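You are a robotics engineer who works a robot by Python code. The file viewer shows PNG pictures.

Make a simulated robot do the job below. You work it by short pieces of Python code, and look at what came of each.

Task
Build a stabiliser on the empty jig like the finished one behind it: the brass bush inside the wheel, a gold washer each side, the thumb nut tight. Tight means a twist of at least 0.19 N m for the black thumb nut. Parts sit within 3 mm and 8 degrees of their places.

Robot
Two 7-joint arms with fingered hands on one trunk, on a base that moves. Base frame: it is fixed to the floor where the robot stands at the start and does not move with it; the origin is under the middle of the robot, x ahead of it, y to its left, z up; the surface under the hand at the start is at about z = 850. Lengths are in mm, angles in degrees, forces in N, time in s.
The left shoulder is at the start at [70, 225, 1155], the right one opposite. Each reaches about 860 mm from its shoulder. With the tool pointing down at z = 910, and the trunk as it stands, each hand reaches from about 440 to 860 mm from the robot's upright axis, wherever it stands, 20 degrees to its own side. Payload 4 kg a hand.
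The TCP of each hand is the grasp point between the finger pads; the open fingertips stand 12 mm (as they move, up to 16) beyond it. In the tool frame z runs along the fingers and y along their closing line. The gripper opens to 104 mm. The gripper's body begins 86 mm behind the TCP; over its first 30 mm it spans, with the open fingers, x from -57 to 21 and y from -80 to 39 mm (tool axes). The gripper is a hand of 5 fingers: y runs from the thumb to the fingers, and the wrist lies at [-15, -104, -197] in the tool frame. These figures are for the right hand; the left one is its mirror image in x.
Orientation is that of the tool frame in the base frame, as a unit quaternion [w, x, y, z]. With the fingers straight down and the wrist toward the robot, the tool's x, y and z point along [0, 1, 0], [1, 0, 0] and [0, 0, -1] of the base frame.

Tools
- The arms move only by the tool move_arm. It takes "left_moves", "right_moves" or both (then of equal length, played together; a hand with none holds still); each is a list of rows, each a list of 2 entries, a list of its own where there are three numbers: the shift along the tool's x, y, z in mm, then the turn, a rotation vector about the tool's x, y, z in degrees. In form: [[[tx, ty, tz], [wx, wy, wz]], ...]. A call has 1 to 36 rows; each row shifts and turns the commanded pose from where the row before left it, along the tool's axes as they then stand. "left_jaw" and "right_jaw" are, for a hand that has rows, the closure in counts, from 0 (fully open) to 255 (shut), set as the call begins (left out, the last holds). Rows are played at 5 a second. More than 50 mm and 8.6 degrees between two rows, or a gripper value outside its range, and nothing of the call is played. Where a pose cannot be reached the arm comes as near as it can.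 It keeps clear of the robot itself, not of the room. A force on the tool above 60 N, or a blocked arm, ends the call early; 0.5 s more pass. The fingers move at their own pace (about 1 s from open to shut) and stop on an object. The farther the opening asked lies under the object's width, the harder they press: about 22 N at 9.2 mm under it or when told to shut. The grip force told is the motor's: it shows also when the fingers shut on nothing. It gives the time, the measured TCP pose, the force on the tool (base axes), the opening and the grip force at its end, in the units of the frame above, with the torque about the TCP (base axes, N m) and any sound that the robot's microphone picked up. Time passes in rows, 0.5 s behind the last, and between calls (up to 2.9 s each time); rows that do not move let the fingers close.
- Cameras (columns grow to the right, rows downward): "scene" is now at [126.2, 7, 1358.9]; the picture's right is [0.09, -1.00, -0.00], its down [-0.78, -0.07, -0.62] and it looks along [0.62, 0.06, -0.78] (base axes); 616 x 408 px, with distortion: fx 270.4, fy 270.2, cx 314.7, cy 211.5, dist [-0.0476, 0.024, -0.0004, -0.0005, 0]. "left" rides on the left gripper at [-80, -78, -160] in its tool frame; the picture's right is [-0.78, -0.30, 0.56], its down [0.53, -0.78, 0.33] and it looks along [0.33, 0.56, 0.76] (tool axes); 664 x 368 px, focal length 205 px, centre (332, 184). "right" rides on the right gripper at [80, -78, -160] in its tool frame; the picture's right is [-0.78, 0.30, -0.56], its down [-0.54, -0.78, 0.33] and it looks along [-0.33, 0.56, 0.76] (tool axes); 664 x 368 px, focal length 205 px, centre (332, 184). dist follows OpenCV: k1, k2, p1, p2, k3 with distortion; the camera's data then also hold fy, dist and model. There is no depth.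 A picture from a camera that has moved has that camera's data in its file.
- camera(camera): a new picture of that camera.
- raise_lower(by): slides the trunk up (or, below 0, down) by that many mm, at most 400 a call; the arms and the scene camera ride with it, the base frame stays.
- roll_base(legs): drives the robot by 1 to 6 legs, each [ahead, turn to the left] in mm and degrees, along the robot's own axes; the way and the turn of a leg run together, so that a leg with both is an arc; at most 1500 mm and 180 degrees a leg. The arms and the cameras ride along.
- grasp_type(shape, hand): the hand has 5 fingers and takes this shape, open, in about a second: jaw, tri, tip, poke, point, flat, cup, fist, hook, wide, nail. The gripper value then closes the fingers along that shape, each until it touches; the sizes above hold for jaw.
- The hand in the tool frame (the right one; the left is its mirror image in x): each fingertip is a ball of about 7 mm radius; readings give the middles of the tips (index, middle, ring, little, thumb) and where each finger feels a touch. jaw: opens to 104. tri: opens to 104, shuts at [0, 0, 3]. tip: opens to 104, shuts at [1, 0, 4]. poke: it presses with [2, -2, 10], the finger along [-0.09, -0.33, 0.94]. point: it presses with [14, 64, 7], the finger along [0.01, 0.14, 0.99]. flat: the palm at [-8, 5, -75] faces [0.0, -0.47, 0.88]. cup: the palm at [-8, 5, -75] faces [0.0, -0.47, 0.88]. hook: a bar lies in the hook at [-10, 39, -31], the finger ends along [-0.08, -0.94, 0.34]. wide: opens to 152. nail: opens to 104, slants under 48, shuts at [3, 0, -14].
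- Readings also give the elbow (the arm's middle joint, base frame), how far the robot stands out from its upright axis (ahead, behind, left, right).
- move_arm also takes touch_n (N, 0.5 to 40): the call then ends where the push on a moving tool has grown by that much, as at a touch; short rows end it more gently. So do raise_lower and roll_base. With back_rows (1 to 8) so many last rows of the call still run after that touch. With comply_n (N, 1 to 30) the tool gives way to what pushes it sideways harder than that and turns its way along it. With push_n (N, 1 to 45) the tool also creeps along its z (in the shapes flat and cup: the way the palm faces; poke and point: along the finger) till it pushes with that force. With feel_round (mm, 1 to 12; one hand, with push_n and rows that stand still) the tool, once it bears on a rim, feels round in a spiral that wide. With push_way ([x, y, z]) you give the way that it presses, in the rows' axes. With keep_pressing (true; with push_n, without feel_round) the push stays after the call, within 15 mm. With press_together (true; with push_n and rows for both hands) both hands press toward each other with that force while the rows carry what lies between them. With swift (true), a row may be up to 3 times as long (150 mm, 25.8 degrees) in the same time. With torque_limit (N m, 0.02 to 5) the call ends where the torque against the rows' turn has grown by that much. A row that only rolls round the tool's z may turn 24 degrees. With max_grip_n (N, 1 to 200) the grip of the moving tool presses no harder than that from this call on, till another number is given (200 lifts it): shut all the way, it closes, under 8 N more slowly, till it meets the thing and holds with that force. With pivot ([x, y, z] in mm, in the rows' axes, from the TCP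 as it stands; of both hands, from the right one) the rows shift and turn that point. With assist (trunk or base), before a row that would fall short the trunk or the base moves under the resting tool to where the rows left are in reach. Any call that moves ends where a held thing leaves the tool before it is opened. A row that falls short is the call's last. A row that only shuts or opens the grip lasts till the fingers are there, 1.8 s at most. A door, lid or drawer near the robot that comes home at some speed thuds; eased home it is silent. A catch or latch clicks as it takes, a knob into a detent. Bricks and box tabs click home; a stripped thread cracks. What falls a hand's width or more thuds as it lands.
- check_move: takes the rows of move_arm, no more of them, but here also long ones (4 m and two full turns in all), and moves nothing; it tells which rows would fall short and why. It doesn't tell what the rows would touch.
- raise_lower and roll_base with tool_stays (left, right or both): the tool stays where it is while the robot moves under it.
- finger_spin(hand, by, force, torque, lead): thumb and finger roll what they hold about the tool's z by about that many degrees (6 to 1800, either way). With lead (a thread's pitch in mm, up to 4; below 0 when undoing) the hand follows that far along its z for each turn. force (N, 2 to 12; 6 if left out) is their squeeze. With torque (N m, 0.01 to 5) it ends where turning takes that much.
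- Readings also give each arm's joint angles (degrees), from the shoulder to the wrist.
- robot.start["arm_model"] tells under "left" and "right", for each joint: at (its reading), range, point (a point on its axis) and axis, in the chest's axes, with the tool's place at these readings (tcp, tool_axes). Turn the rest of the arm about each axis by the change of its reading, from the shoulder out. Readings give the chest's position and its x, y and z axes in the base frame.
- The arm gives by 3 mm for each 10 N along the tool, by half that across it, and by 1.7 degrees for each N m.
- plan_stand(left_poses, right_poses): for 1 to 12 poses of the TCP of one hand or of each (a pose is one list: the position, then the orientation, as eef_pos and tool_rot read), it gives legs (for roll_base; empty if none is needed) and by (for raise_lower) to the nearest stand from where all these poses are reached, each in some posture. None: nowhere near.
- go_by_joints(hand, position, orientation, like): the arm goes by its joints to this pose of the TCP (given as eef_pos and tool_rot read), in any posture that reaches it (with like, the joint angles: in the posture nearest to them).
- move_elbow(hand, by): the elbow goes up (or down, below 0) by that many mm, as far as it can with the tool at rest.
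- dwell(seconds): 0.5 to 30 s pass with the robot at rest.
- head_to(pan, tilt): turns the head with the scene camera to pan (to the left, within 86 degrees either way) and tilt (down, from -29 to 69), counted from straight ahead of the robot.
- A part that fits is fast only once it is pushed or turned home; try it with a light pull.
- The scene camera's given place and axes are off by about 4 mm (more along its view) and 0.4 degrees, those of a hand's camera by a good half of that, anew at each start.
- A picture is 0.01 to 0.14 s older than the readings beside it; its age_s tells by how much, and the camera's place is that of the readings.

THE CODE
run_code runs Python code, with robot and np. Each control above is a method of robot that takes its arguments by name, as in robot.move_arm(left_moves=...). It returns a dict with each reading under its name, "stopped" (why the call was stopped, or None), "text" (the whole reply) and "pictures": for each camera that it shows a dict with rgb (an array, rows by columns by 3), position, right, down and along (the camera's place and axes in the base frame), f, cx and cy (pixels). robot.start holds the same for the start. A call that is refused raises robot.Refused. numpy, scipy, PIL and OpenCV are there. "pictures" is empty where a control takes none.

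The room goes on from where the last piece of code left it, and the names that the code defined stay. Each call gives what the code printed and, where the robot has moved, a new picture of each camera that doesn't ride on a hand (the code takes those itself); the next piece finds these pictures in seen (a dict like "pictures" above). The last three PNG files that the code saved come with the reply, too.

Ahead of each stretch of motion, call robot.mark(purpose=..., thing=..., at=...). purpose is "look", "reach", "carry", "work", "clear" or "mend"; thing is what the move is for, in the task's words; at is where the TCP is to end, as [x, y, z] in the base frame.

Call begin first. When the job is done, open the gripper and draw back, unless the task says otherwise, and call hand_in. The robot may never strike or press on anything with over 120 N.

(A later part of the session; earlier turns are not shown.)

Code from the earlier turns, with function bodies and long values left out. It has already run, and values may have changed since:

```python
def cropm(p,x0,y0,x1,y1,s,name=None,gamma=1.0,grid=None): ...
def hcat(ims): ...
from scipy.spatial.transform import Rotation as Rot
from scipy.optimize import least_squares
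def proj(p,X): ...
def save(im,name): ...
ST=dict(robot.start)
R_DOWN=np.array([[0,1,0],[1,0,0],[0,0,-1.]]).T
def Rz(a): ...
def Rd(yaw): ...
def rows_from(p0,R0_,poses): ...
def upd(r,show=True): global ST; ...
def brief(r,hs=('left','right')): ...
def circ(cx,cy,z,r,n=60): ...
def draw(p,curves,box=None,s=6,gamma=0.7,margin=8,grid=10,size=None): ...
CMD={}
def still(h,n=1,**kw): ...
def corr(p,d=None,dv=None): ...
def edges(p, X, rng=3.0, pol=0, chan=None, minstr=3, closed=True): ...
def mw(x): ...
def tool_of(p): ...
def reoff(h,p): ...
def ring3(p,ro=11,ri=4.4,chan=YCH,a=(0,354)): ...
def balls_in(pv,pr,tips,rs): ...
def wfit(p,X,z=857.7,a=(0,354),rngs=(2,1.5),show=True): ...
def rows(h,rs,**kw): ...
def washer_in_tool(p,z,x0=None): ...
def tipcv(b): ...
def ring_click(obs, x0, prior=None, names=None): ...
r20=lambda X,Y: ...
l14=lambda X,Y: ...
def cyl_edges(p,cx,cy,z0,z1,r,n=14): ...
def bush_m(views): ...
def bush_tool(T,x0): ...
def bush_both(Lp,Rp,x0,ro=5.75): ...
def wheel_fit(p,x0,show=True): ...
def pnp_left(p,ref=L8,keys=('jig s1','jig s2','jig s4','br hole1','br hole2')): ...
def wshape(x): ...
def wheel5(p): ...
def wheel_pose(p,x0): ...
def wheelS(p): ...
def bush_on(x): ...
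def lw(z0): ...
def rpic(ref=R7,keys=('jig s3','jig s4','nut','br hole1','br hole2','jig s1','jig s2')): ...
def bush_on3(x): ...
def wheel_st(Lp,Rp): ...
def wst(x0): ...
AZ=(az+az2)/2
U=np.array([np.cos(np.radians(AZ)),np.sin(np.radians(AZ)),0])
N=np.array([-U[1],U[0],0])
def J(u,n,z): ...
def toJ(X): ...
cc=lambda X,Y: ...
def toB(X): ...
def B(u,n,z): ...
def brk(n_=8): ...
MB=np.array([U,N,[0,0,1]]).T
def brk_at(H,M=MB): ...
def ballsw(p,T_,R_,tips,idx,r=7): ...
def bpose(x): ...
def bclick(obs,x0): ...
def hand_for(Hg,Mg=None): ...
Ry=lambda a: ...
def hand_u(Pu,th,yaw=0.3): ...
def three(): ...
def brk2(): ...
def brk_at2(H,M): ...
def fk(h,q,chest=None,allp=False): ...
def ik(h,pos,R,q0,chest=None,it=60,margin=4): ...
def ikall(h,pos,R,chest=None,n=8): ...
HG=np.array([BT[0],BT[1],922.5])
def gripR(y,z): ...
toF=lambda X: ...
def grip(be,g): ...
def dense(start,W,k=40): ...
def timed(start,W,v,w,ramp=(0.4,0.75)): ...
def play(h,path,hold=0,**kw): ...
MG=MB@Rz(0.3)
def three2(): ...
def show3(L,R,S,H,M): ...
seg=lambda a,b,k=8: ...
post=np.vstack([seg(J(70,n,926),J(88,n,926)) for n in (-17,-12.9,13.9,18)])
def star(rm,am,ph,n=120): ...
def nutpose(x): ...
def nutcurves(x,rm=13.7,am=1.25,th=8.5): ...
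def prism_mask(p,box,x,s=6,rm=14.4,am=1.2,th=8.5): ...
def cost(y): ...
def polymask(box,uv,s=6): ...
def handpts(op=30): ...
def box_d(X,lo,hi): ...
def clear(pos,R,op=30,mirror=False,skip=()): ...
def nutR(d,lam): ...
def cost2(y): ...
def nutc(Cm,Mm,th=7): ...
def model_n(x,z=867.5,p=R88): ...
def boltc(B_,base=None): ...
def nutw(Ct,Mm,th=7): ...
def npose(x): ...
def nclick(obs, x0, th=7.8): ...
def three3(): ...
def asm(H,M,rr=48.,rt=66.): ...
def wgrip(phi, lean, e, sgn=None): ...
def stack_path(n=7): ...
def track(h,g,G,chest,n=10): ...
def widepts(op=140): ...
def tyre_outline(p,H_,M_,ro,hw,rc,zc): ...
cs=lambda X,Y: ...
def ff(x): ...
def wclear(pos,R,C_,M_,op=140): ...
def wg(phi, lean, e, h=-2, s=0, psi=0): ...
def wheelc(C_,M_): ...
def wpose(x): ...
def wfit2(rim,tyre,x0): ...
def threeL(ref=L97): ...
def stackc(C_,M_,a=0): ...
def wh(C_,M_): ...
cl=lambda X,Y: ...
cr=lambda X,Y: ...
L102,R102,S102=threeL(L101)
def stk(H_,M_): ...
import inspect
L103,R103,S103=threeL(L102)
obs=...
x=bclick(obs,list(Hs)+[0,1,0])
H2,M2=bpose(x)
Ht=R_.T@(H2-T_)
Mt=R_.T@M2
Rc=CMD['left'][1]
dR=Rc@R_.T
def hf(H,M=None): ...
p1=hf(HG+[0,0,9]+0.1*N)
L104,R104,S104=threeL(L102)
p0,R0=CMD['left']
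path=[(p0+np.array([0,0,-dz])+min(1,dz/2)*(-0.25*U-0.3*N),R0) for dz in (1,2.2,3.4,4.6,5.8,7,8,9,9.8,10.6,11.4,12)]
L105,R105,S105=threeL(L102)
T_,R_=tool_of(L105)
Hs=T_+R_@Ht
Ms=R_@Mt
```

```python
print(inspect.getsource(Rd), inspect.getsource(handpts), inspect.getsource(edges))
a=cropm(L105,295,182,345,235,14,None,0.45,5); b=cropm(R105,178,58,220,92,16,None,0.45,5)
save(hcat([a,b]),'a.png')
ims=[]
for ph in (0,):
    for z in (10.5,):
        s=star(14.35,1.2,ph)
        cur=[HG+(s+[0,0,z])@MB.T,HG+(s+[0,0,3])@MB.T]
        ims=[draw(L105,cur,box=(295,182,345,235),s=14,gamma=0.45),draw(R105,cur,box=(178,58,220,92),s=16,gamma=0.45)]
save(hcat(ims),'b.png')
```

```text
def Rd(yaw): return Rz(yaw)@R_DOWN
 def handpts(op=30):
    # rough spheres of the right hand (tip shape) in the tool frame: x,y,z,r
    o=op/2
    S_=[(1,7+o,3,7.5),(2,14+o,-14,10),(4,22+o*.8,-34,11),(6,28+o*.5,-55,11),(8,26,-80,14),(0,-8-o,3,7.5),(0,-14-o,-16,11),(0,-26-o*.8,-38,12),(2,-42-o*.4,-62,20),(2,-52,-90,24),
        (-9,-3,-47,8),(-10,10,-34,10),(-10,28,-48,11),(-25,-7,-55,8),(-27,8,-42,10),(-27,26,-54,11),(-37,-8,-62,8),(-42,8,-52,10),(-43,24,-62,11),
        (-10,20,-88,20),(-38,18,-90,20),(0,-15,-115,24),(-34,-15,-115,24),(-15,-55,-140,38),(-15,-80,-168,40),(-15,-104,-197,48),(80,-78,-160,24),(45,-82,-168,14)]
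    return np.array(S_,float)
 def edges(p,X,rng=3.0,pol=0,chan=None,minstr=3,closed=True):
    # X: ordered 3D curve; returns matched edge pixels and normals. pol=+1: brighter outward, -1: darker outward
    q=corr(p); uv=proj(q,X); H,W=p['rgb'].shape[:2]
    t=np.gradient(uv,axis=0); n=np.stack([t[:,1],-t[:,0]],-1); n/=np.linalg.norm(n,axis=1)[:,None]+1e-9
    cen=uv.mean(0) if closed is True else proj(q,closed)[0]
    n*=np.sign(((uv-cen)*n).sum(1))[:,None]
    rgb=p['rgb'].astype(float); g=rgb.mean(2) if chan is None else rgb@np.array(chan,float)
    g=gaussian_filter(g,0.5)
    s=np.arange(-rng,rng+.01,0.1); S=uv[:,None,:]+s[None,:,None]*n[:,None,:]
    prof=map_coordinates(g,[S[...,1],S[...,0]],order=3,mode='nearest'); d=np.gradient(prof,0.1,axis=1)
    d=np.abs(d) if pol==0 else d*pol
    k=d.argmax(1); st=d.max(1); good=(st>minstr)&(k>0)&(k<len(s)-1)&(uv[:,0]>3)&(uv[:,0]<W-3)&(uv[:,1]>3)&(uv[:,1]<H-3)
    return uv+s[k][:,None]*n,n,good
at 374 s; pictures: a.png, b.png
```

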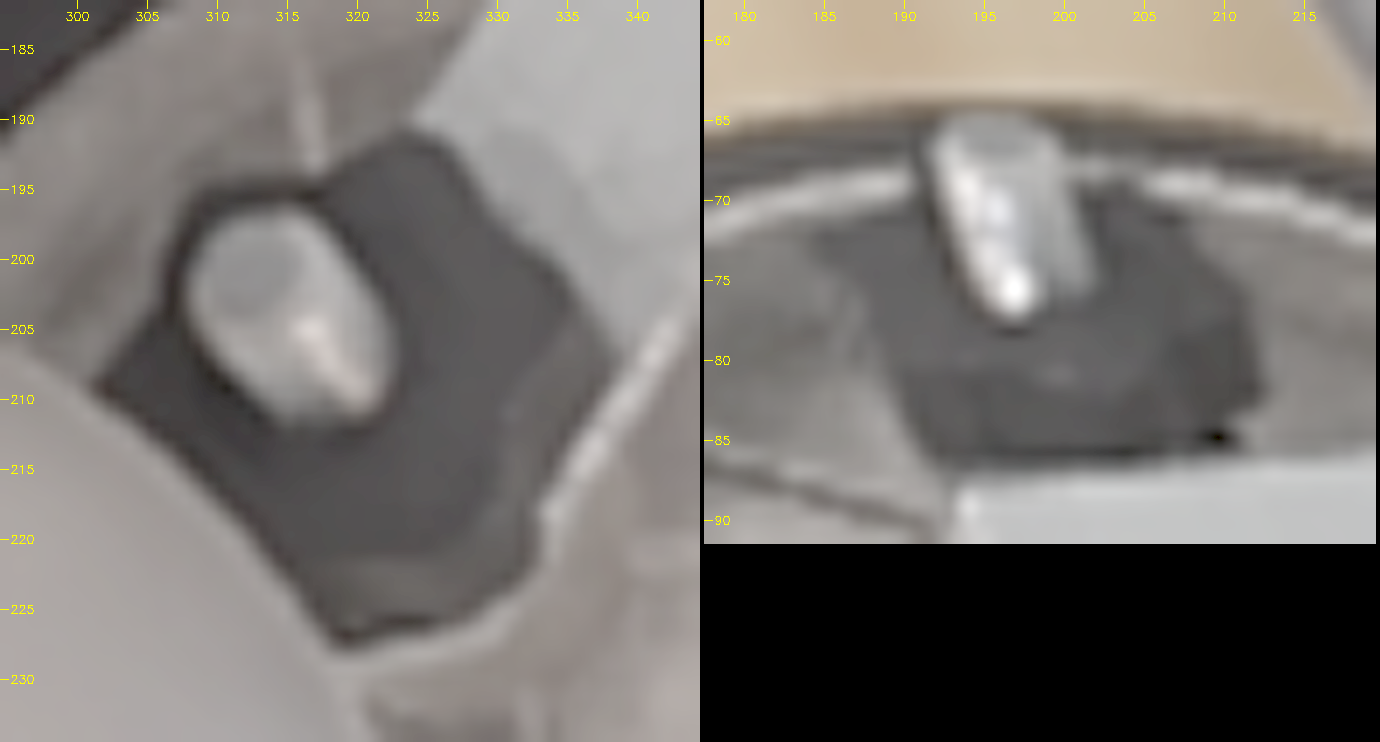

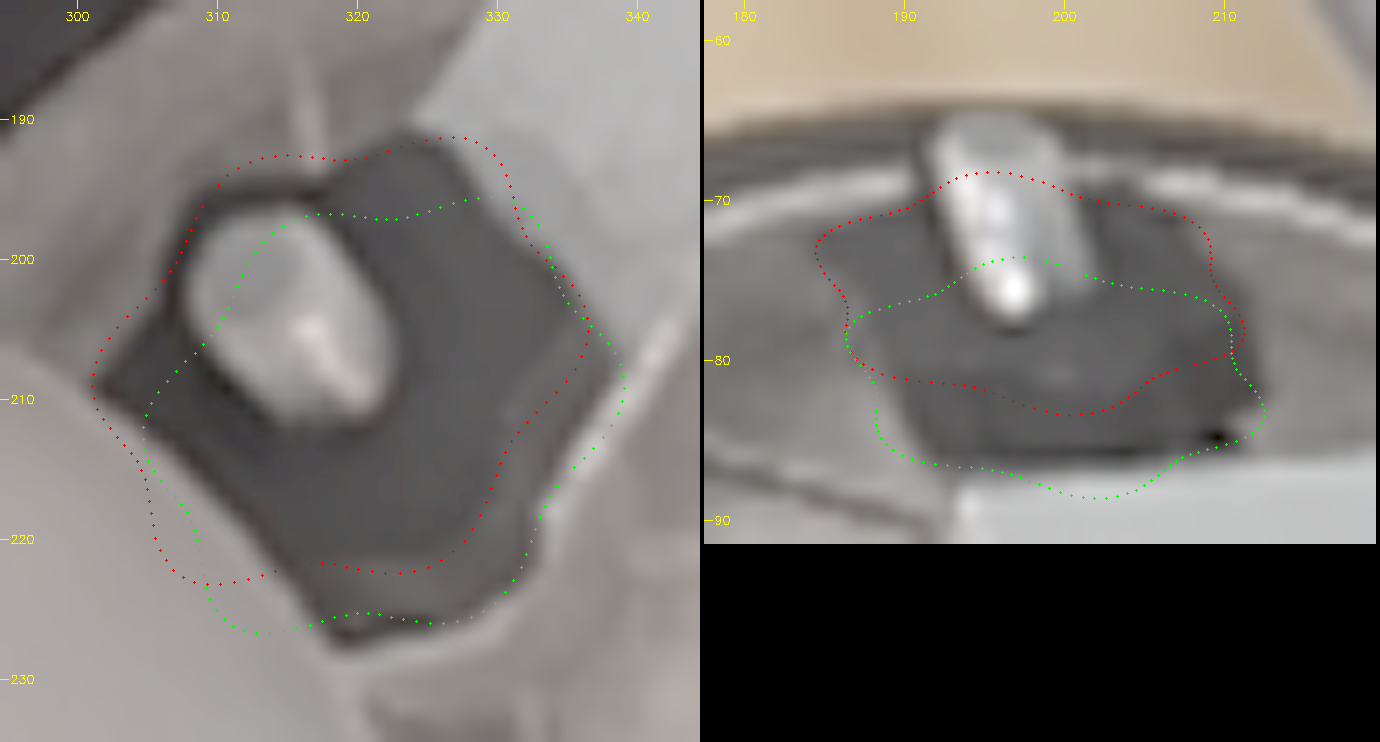

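```python
cl=[(307.5,196.5),(310,194.7),(317,195.3),(320,193),(324,190.5),(327,192),(329.5,196.3),(332,199),(306.3,203),(301.5,208.5),(335,204.5),(330.5,211.5),(329.5,217.5),(326,221),(320.5,221.2)]
q=corr(L105)
def f(x):
    s=HG+(star(x[3],1.2,x[2],720)+[x[0],x[1],10.5])@MB.T; a=proj(q,s); r=[]
    for uv in cl:
        d=a-uv; j=np.linalg.norm(d,axis=1).argmin(); t=a[(j+1)%720]-a[j-1]; t/=np.linalg.norm(t); r.append(d[j,0]*t[1]-d[j,1]*t[0])
    return np.array(r)
s=least_squares(f,[0,0,12,14.2],diff_step=None,x_scale=1); print(np.round(s.x,2),np.round(s.fun,1))
YN=AZ+s.x[2]+90; print('notch azimuth',YN)
reoff('left',L105)
p0,R0=CMD['left']
Rn=Rd(YN)
pre=(np.array([492.75,68.1,962])-Rn@[-0.5,-1,0],Rn)
W=[(p0-R0[:,2]*24,R0),pre]
path=timed(CMD['left'],W,14,8)
print(len(path))
for p,R in path: print(np.round(toJ(p),1), np.round(np.degrees(Rot.from_matrix(R@R_DOWN.T).as_rotvec()),0), [np.round(toJ(p+R@np.array(t)),0).tolist() for t in ([-6,80,-8],[42,75,-25],[0,-80,-8])])
rs=rows_from(*CMD['left'],path+[(pre[0]-[0,0,28],Rn)]+[(pre[0]-[0,0,28],Rz(-k*8)@Rn) for k in range(1,7)])
print(robot.check_move(left_moves=rs)['text'])
```

```text
[-0.41  0.28  8.66 13.91] [ 0.5  0.3 -1.2 -0.1  1.   0.3  0.2 -0.  -0.7  0.1 -0.3 -0.5  0.1  0.3  0.1]
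notch azimuth -7.382308009605879
tool [487.4   64.98 902.72] reading [487.8  64.5 903.5] rot err [ 0.07 -0.04 -0.16]
10
[  2.9  -3.5 908. ] [-19.   5. -55.] [[55.0, 56.0, 923.0], [13.0, 84.0, 924.0], [-50.0, -64.0, 910.0]]
[ -0.1  -1.9 917.8] [-19.   5. -55.] [[52.0, 57.0, 933.0], [10.0, 86.0, 934.0], [-53.0, -63.0, 920.0]]
[ -2.3  -0.6 927.7] [-18.   5. -52.] [[47.0, 61.0, 942.0], [3.0, 87.0, 943.0], [-52.0, -64.0, 931.0]]
[ -2.   -0.4 933.3] [-15.   4. -45.] [[40.0, 67.0, 945.0], [-7.0, 88.0, 949.0], [-43.0, -70.0, 938.0]]
[ -1.8  -0.1 938.9] [-12.   3. -38.] [[32.0, 72.0, 949.0], [-17.0, 86.0, 956.0], [-33.0, -74.0, 946.0]]
[ -1.5   0.1 944.5] [ -9.   2. -30.] [[23.0, 76.0, 953.0], [-27.0, 84.0, 962.0], [-23.0, -77.0, 952.0]]
[ -1.2   0.4 950. ] [ -6.   2. -23.] [[14.0, 79.0, 958.0], [-36.0, 80.0, 970.0], [-12.0, -79.0, 959.0]]
[ -1.    0.6 955.6] [ -3.   1. -16.] [[4.0, 81.0, 963.0], [-45.0, 76.0, 978.0], [-1.0, -79.0, 964.0]]
[ -0.8   0.8 959.8] [ -1.   0. -10.] [[-3.0, 81.0, 968.0], [-51.0, 71.0, 984.0], [7.0, -79.0, 968.0]]
[ -0.6   0.9 962. ] [ 0.  0. -7.] [[-7.0, 81.0, 970.0], [-53.0, 69.0, 987.0], [11.0, -78.0, 970.0]]
every row is in reach
left fingertips at the last pose, as now bent (base frame): [[527.0, 11.0, 936.0], [540.0, 22.0, 932.0], [552.0, 34.0, 934.0], [563.0, 45.0, 955.0], [455.0, 122.0, 936.0]]
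at 374 s; pictures: scene
```

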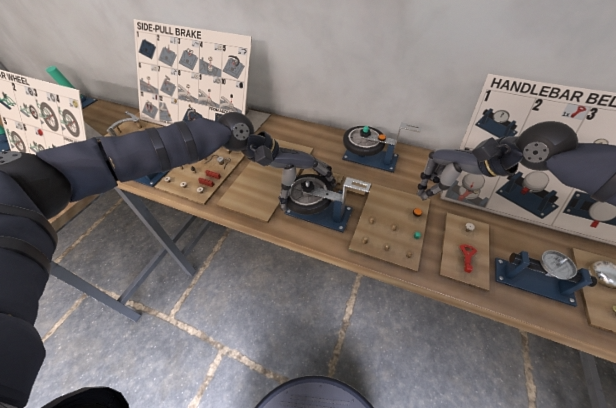

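```python
robot.mark(purpose='clear',thing='stabiliser stack, seated in the jig again',at=list(map(float,pre[0])))
r=still('left',3,left_jaw=20)
print(ST['left_grip_width'])
assert ST['left_grip_width']>132
r=play('left',path,touch_n=None) if False else play('left',path)
robot.mark(purpose='reach',thing='black thumb nut',at=[492.75,68.1,933.5])
r=upd(robot.grasp_type(shape='tip',hand='left')); brief(r,['left'])
L106,R106,S106=threeL(L102)
save(draw(L106,stk(HG,MG),box=(200,40,520,340),s=4),'a.png')
save(draw(R106,stk(HG,MG),box=(140,35,270,185),s=8),'b.png')
save(draw(S106,stk(HG,MG),box=(280,160,385,235),s=12),'c.png')
```

```text
stopped: None
t: 375.3 | left joints allow a turn about the tool's z of: [90.0, -190.0]
left pos [488.1  64.7 902.9] rot [-18.97   5.25 -55.29] F [0.0, -0.3, 0.3] T [-0.02, -0.02, 0.01] w 141.4 gf 0.1 wide
   tips [[-6.4, 75.6, -10.4], [10.9, 76.2, -7.5], [28.3, 78.2, -10.5], [44.1, 73.1, -32.1], [-0.2, -78.6, -10.4]] q [78.6, 39.1, -91.6, 86.2, 110.7, -43.7, -16.2]
    left_mean force: [0.28, 0.06, 0.09]
141.4
stopped: None
t: 377.6 | left joints allow a turn about the tool's z of: [200.0, -130.0]
left pos [494.4  68.3 961.2] rot [-0.16  0.   -7.13] F [0.2, -0.1, -0.3] T [0.03, 0.01, -0.01] w 141.4 gf 0.1 wide
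   tips [[-6.4, 75.6, -10.4], [10.9, 76.2, -7.5], [28.3, 78.2, -10.5], [44.6, 72.9, -33.1], [-0.2, -78.6, -10.4]] q [100.3, 31.6, -105.8, 107.2, 58.3, -66.0, 78.6]
   meas-cmd [ 0.59 -0.17 -0.8 ]
t: 378.5
left pos [494.4  68.7 961. ] rot [-0.08  0.08 -7.13] F [0.2, 0.3, -0.5] T [0.0, -0.05, 0.02] w 96.6 gf 0.0 tip
   tips [[-0.9, 57.2, 3.1], [8.8, -1.6, -42.0], [26.5, -5.9, -49.7], [36.5, -8.2, -56.0], [-2.0, -59.3, 1.0]] q [100.3, 31.6, -105.8, 107.2, 58.4, -66.0, 78.4]
jig s4 0.99 [-1.   0.2  0. ]; 
pnp n 1 [0.64, -0.12, -0.01, -0.01, -0.03, -0.02] rms px 0.08

jig s4 0.97 [-0.6  0.8  0. ]; 
pnp n 1 [0.41, -0.57, 0.07, -0.03, -0.02, -0.0] rms px 0.08
jig s2 0.95 [-0.2  0.   0. ]; jig s4 0.97 [-0.4  0.   0. ]; jig s3 1.0 [-0.4  0.   0. ]; 
pnp n 3 [0.07, 0.0, 0.05, -0.0, -0.01, 0.0] rms px 0.02
at 379 s; pictures: scene, a.png, b.png, c.png
```

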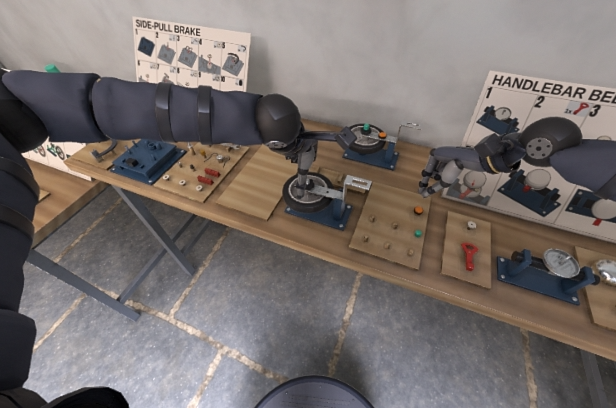

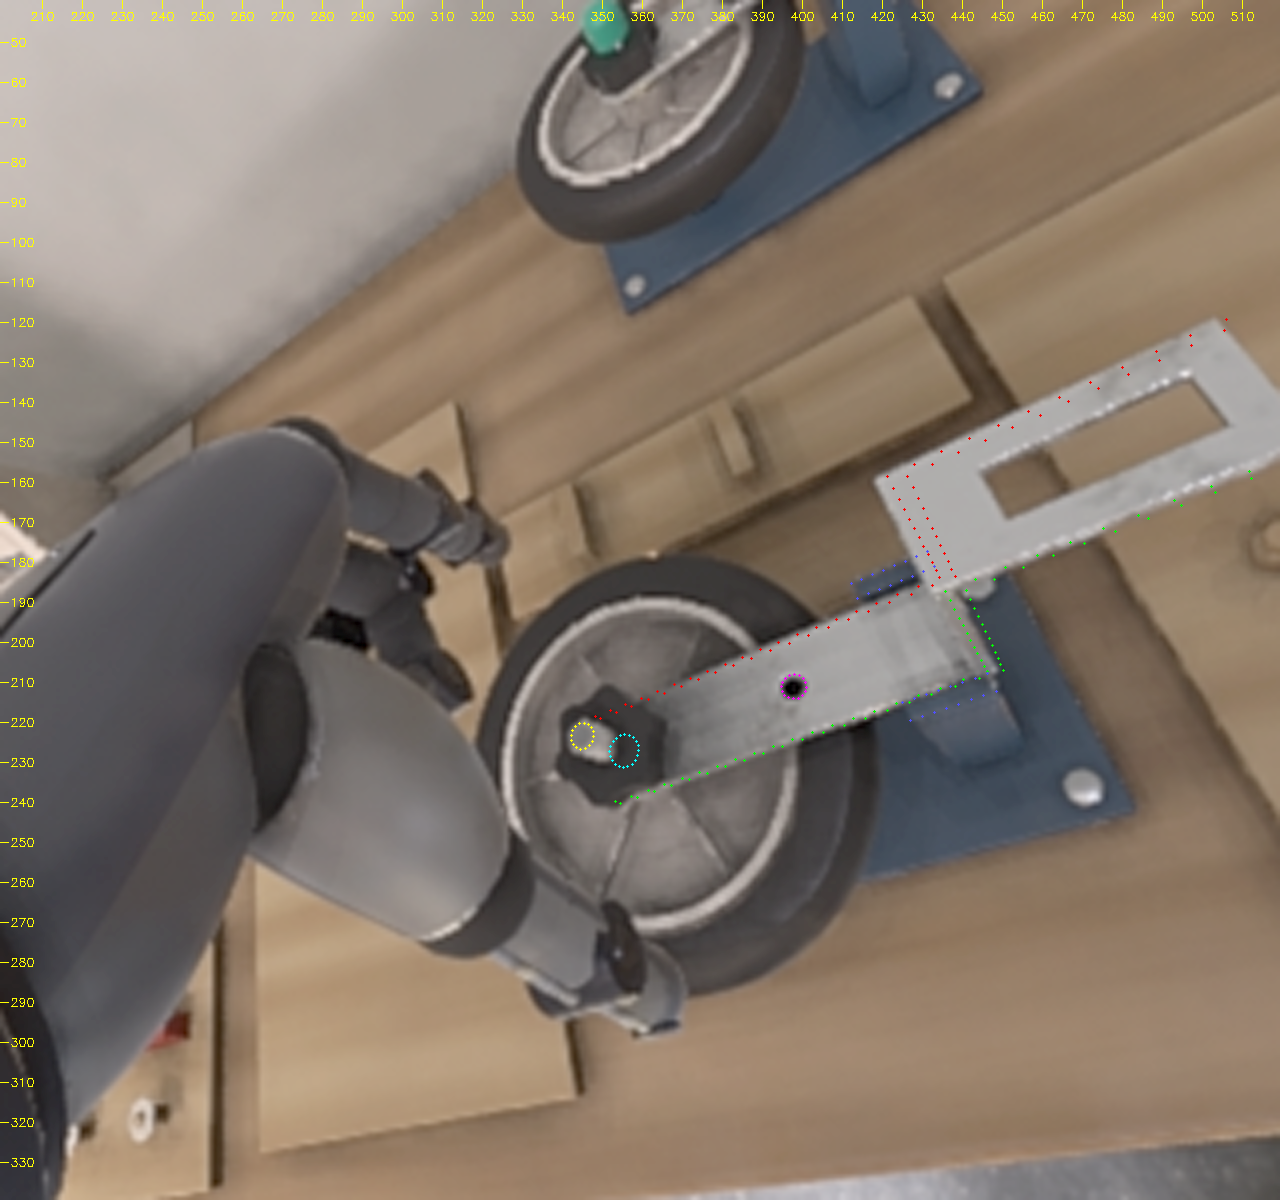

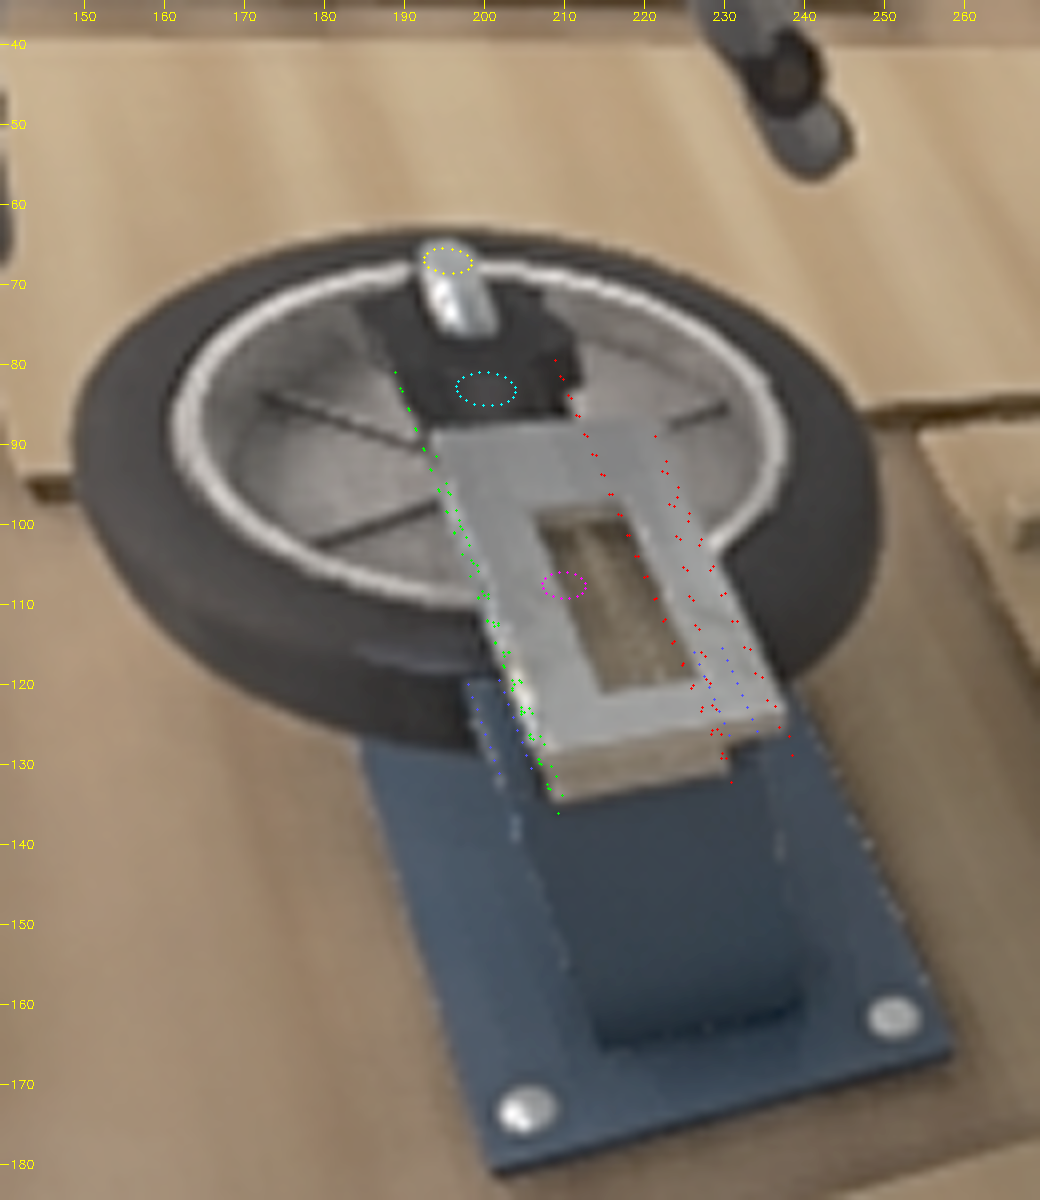

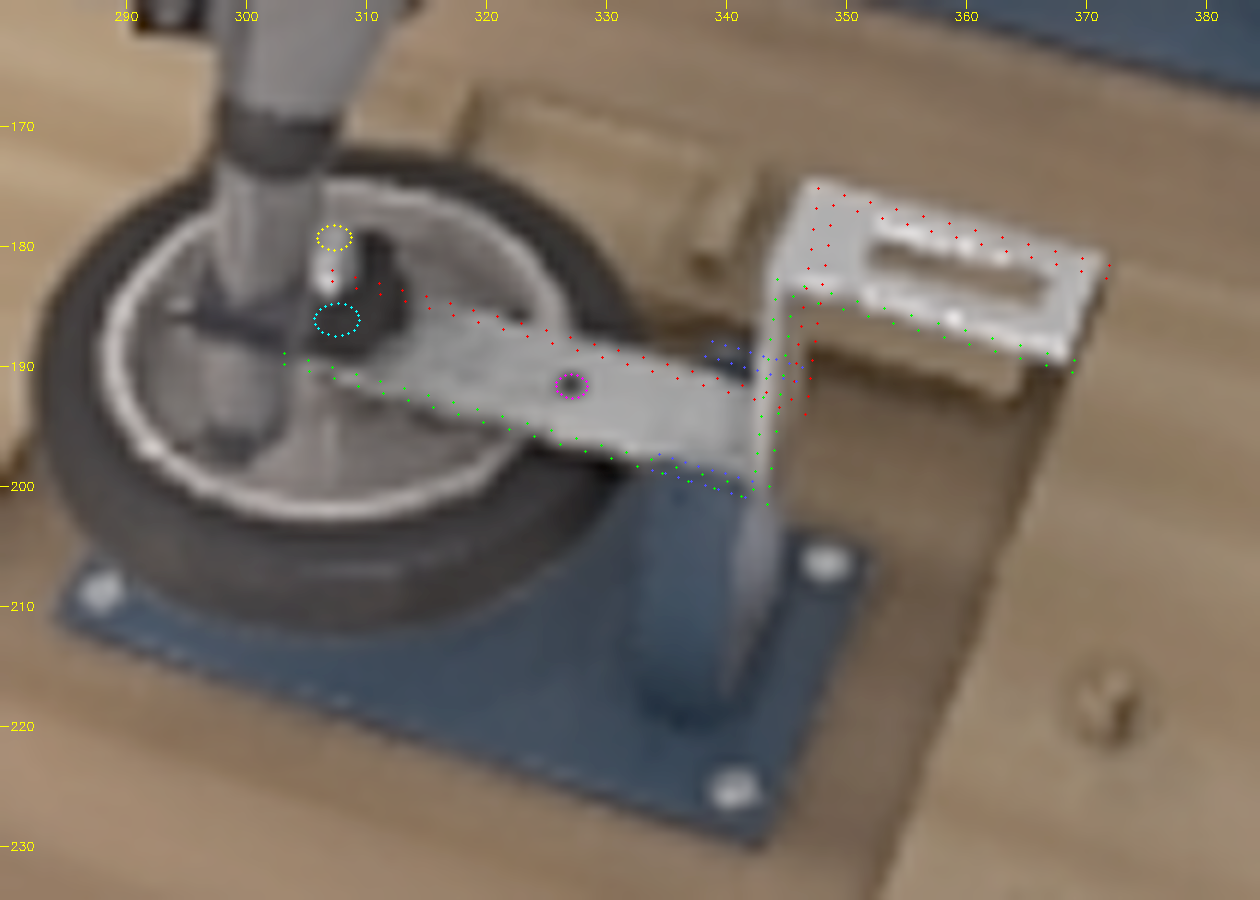

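```python
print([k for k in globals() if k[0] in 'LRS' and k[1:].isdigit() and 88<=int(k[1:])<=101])
s=star(14.0,1.2,10)
cur=[HG+(s+[0,0,10.5])@MB.T,HG+(s+[0,0,3])@MB.T,HG+circ(0,0,22.15,3.2,16)@MB.T]
save(hcat([cropm(L106,330,203,375,248,15,None,0.45,5),draw(L106,cur,box=(330,203,375,248),s=15,gamma=0.45)]),'a.png')
ims=[]
for nm in ('S95','S96','S97'):
    if nm in globals(): ims.append(draw(globals()[nm],stk(HG,MG),size=600)); print(nm)
ims=ims[-1:]+[draw(S106,stk(HG,MG),size=600)]
save(hcat(ims),'b.png')
ims=[]
for nm in ('L95','L96','L97'):
    if nm in globals(): ims.append(draw(globals()[nm],stk(HG,MG),size=600)); print(nm)
save(hcat(ims),'c.png')
```

```text
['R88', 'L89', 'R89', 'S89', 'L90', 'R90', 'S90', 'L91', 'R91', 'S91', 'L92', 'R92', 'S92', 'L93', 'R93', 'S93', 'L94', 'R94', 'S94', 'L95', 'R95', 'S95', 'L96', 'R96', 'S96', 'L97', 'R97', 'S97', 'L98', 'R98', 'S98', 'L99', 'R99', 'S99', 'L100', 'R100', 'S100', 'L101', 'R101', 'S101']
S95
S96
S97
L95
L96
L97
at 379 s; pictures: a.png, b.png, c.png
```

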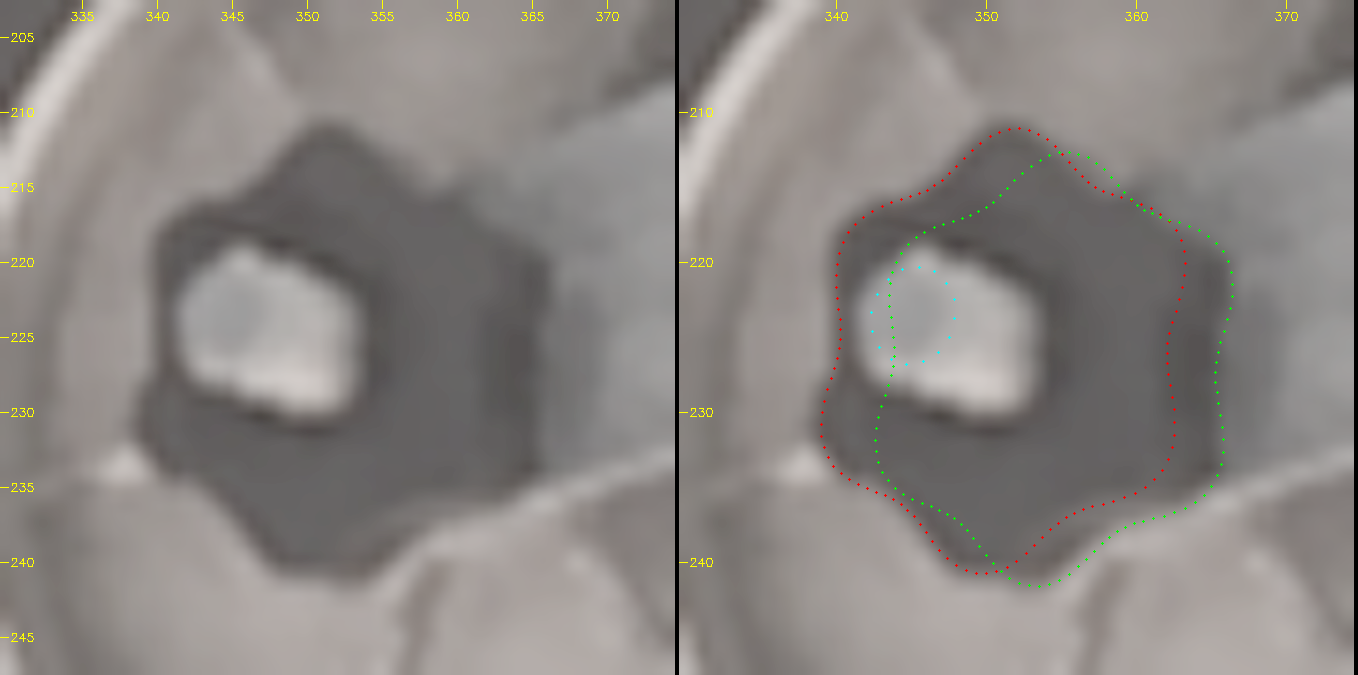

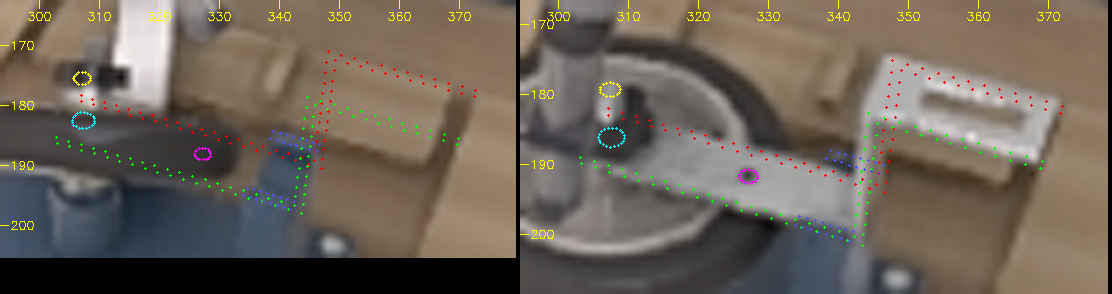

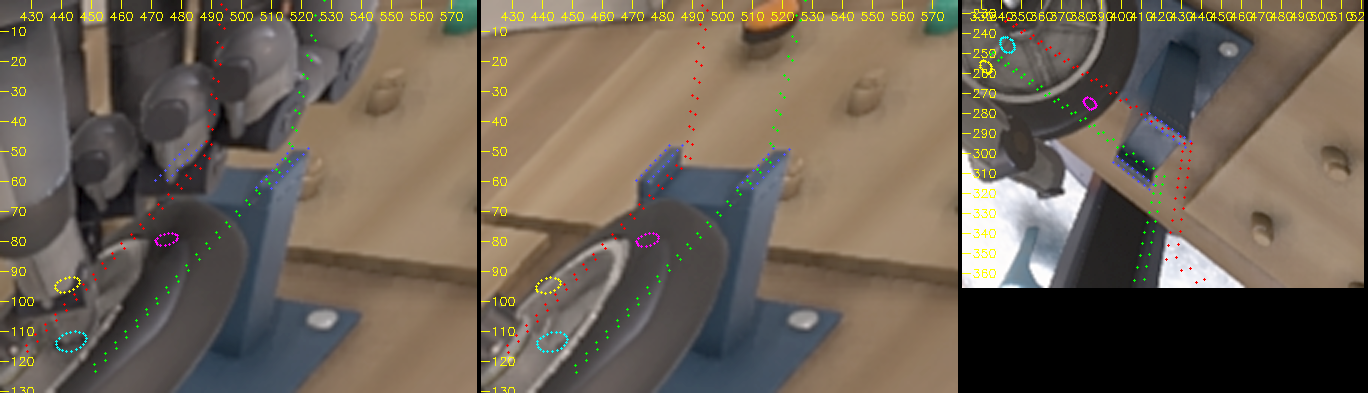

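```python
ims=[]
for nm in ('S88','S89','S91','S92','S106'):
    if nm in globals():
        p=globals()[nm]; uv=proj(corr(p),J(70,0,945))[0]; b=(int(uv[0])-38,int(uv[1])-20,int(uv[0])+38,int(uv[1])+22)
        ims.append(draw(p,stk(HG,MG),box=b,s=8)); print(nm)
save(np.vstack([hcat(ims[:2]),hcat(ims[-2:])]),'b.png')
ims=[]
for nm in ('L89','L90','L92','L93'):
    if nm in globals(): ims.append(draw(globals()[nm],stk(HG,MG),box=(425,0,545,130),s=3)); print(nm)
save(hcat(ims),'c.png')
```

```text
S89
S91
S92
S106
L89
L90
L92
L93
at 379 s; pictures: b.png, c.png
```

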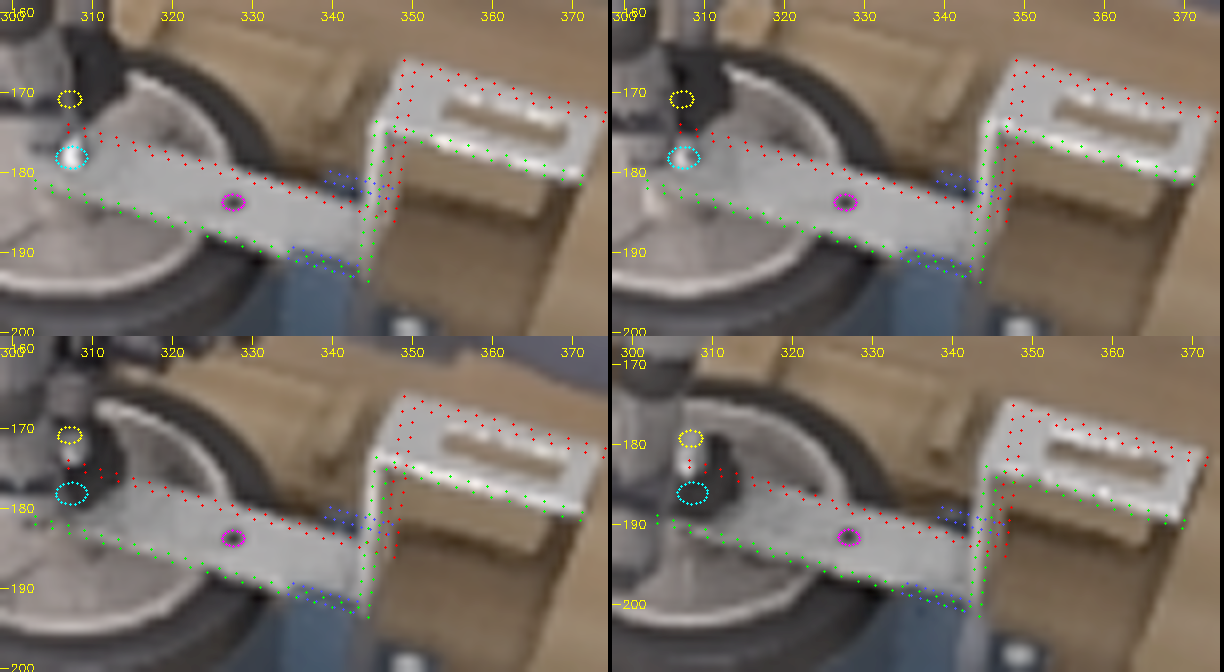

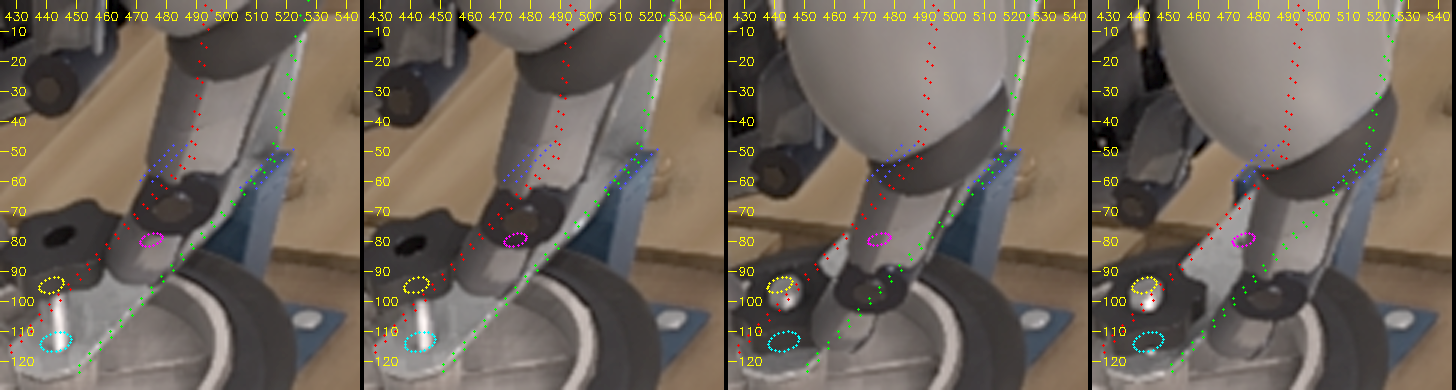

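```python
reoff('left',L106)
YN=AZ+100+1.5
Rn=Rd(YN)
g=(np.array([492.6,68.2,933.4])-Rn@[-0.5,-1,0],Rn)
r=play('left',timed(CMD['left'],[g],7,4),left_jaw=160,touch_n=5)
L107,R107,S107=threeL(L102)
T_,R_=tool_of(L107); print('tool',T_,toJ(T_))
tp=np.array(ST['left_fingertips'],float)
print([np.round(toJ(T_+R_@tp[i]),1) for i in (0,4)])
s=star(14.2,1.2,10)
cur=[HG+(s+[0,0,10.5])@MB.T,HG+(s+[0,0,3])@MB.T,HG+circ(0,0,22.15,3.2,16)@MB.T]
save(draw(L107,cur,box=(280,140,390,270),s=7,gamma=0.6),'a.png')
save(draw(R107,cur,box=(150,35,250,110),s=10,gamma=0.6),'b.png')
```

```text
tool [494.38  67.99 960.39] reading [494.4  68.7 961. ] rot err [0.03 0.08 0.03]
stopped: None
t: 380.4 | left joints allow a turn about the tool's z of: [210.0, -120.0]
left pos [493.3  69.8 934. ] rot [ 0.    0.16 -4.21] F [0.5, -0.1, -0.3] T [-0.01, 0.04, 0.03] w 40.0 gf 0.1 tip
   tips [[-0.2, 26.3, 4.8], [8.7, -2.8, -47.0], [25.6, -6.7, -54.5], [36.3, -7.9, -62.3], [0.5, -27.4, 3.2]] q [97.2, 30.6, -106.8, 106.8, 54.4, -67.0, 83.2]
   meas-cmd [-0.34  1.18  0.6 ]
jig s4 0.99 [-1.   0.4  0. ]; 
pnp n 1 [0.65, -0.2, -0.07, -0.01, -0.03, -0.02] rms px 0.09

jig s4 0.98 [-0.2  1.4  0. ]; 
pnp n 1 [0.13, -1.15, 0.05, -0.04, -0.01, -0.0] rms px 0.08
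jig s2 0.95 [0. 0. 0.]; jig s4 0.97 [-0.2  0.   0. ]; jig s3 1.0 [-0.4  0.   0. ]; 
pnp n 3 [0.04, 0.0, 0.03, -0.0, -0.01, 0.0] rms px 0.03
tool [493.61  68.98 933.7 ] [ -1.09   0.59 933.7 ]
[array([ -6.2,  26.4, 928.8]), array([  4. , -26.4, 930.6])]
at 380 s; pictures: scene, a.png, b.png
```

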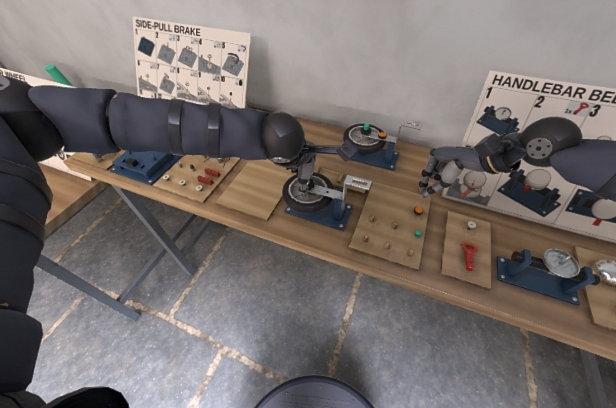

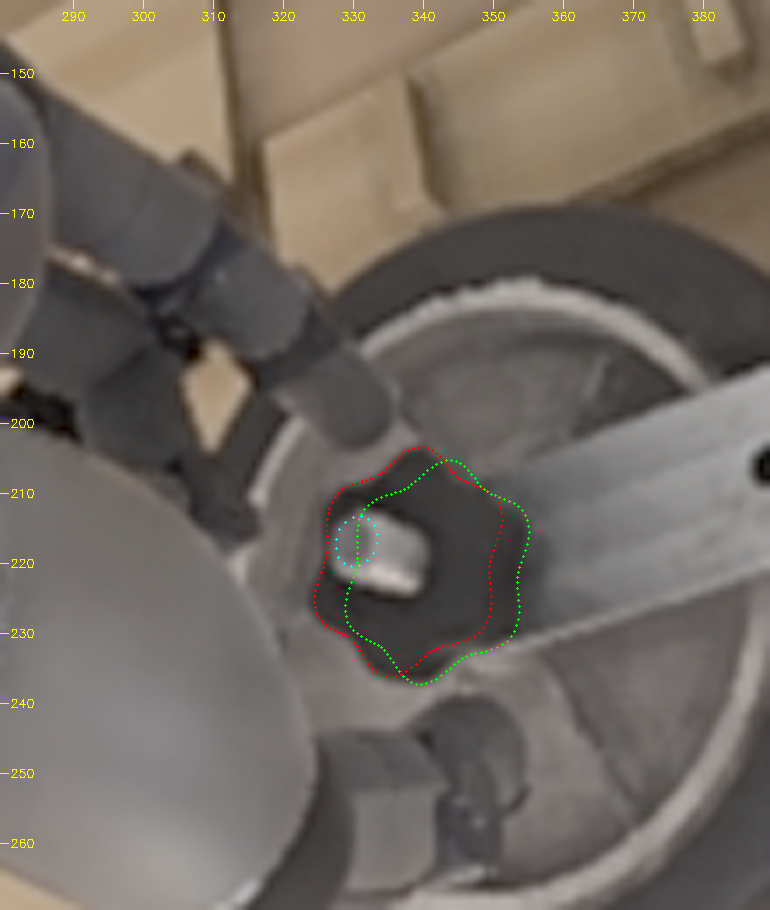

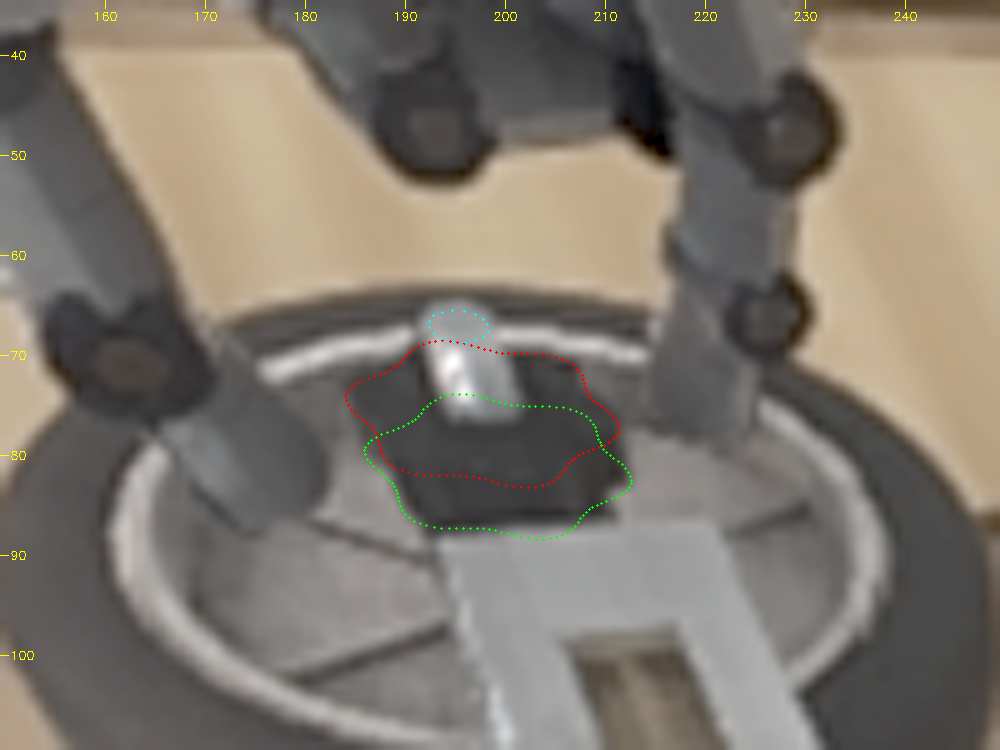

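```python
p0,R0=CMD['left']
robot.mark(purpose='work',thing='black thumb nut',at=list(map(float,p0+1.0*U)))
r=play('left',[(p0+1.0*U,R0)],hold=4,left_jaw=255,max_grip_n=12)
L108,R108,S108=threeL(L102)
T_,R_=tool_of(L108); print('tool',T_,toJ(T_))
tp=np.array(ST['left_fingertips'],float)
print([np.round(toJ(T_+R_@tp[i]),1) for i in (0,4)])
save(draw(L108,cur,box=(280,140,390,270),s=7,gamma=0.6),'a.png')
save(draw(R108,cur,box=(150,35,250,110),s=10,gamma=0.6),'b.png')
```

```text
stopped: None
t: 381.9 | left joints allow a turn about the tool's z of: [210.0, -120.0]
left pos [494.   68.9 933.9] rot [ 0.08  0.24 -4.3 ] F [0.9, -0.7, -0.4] T [-0.04, -0.02, -0.01] w 29.4 gf 12.1 tip
   tips [[-0.3, 19.3, 3.1], [7.7, -3.3, -52.8], [24.7, -7.3, -60.6], [35.8, -7.8, -67.6], [0.2, -22.4, 1.7]] q [97.2, 30.5, -106.8, 106.7, 54.3, -67.0, 83.2]
    left_mean force: [0.12, 0.21, 0.17]
    left_touch: [[-0.7, 13.7, 3.3], -, -, -, [-1.1, -17.6, 2.1]]
   meas-cmd [0.64 1.24 0.5 ]
jig s4 0.99 [-1.   0.2  0. ]; 
pnp n 1 [0.64, -0.12, -0.02, -0.01, -0.03, -0.02] rms px 0.08

jig s4 0.98 [-0.4  0.   0. ]; 
pnp n 1 [0.3, 0.01, 0.03, 0.0, -0.02, 0.0] rms px 0.03
jig s2 0.97 [-0.2  0.   0. ]; jig s4 0.97 [-0.2  0.   0. ]; jig s3 1.0 [-0.4 -0.2  0. ]; 
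pnp n 3 [0.06, 0.02, 0.03, 0.0, -0.01, 0.0] rms px 0.04
tool [493.51  67.9  934.13] [ -0.02   0.78 934.13]
[array([ -3.6,  19.7, 931. ]), array([  4.3, -21.2, 932.5])]
at 382 s; pictures: scene, a.png, b.png
```

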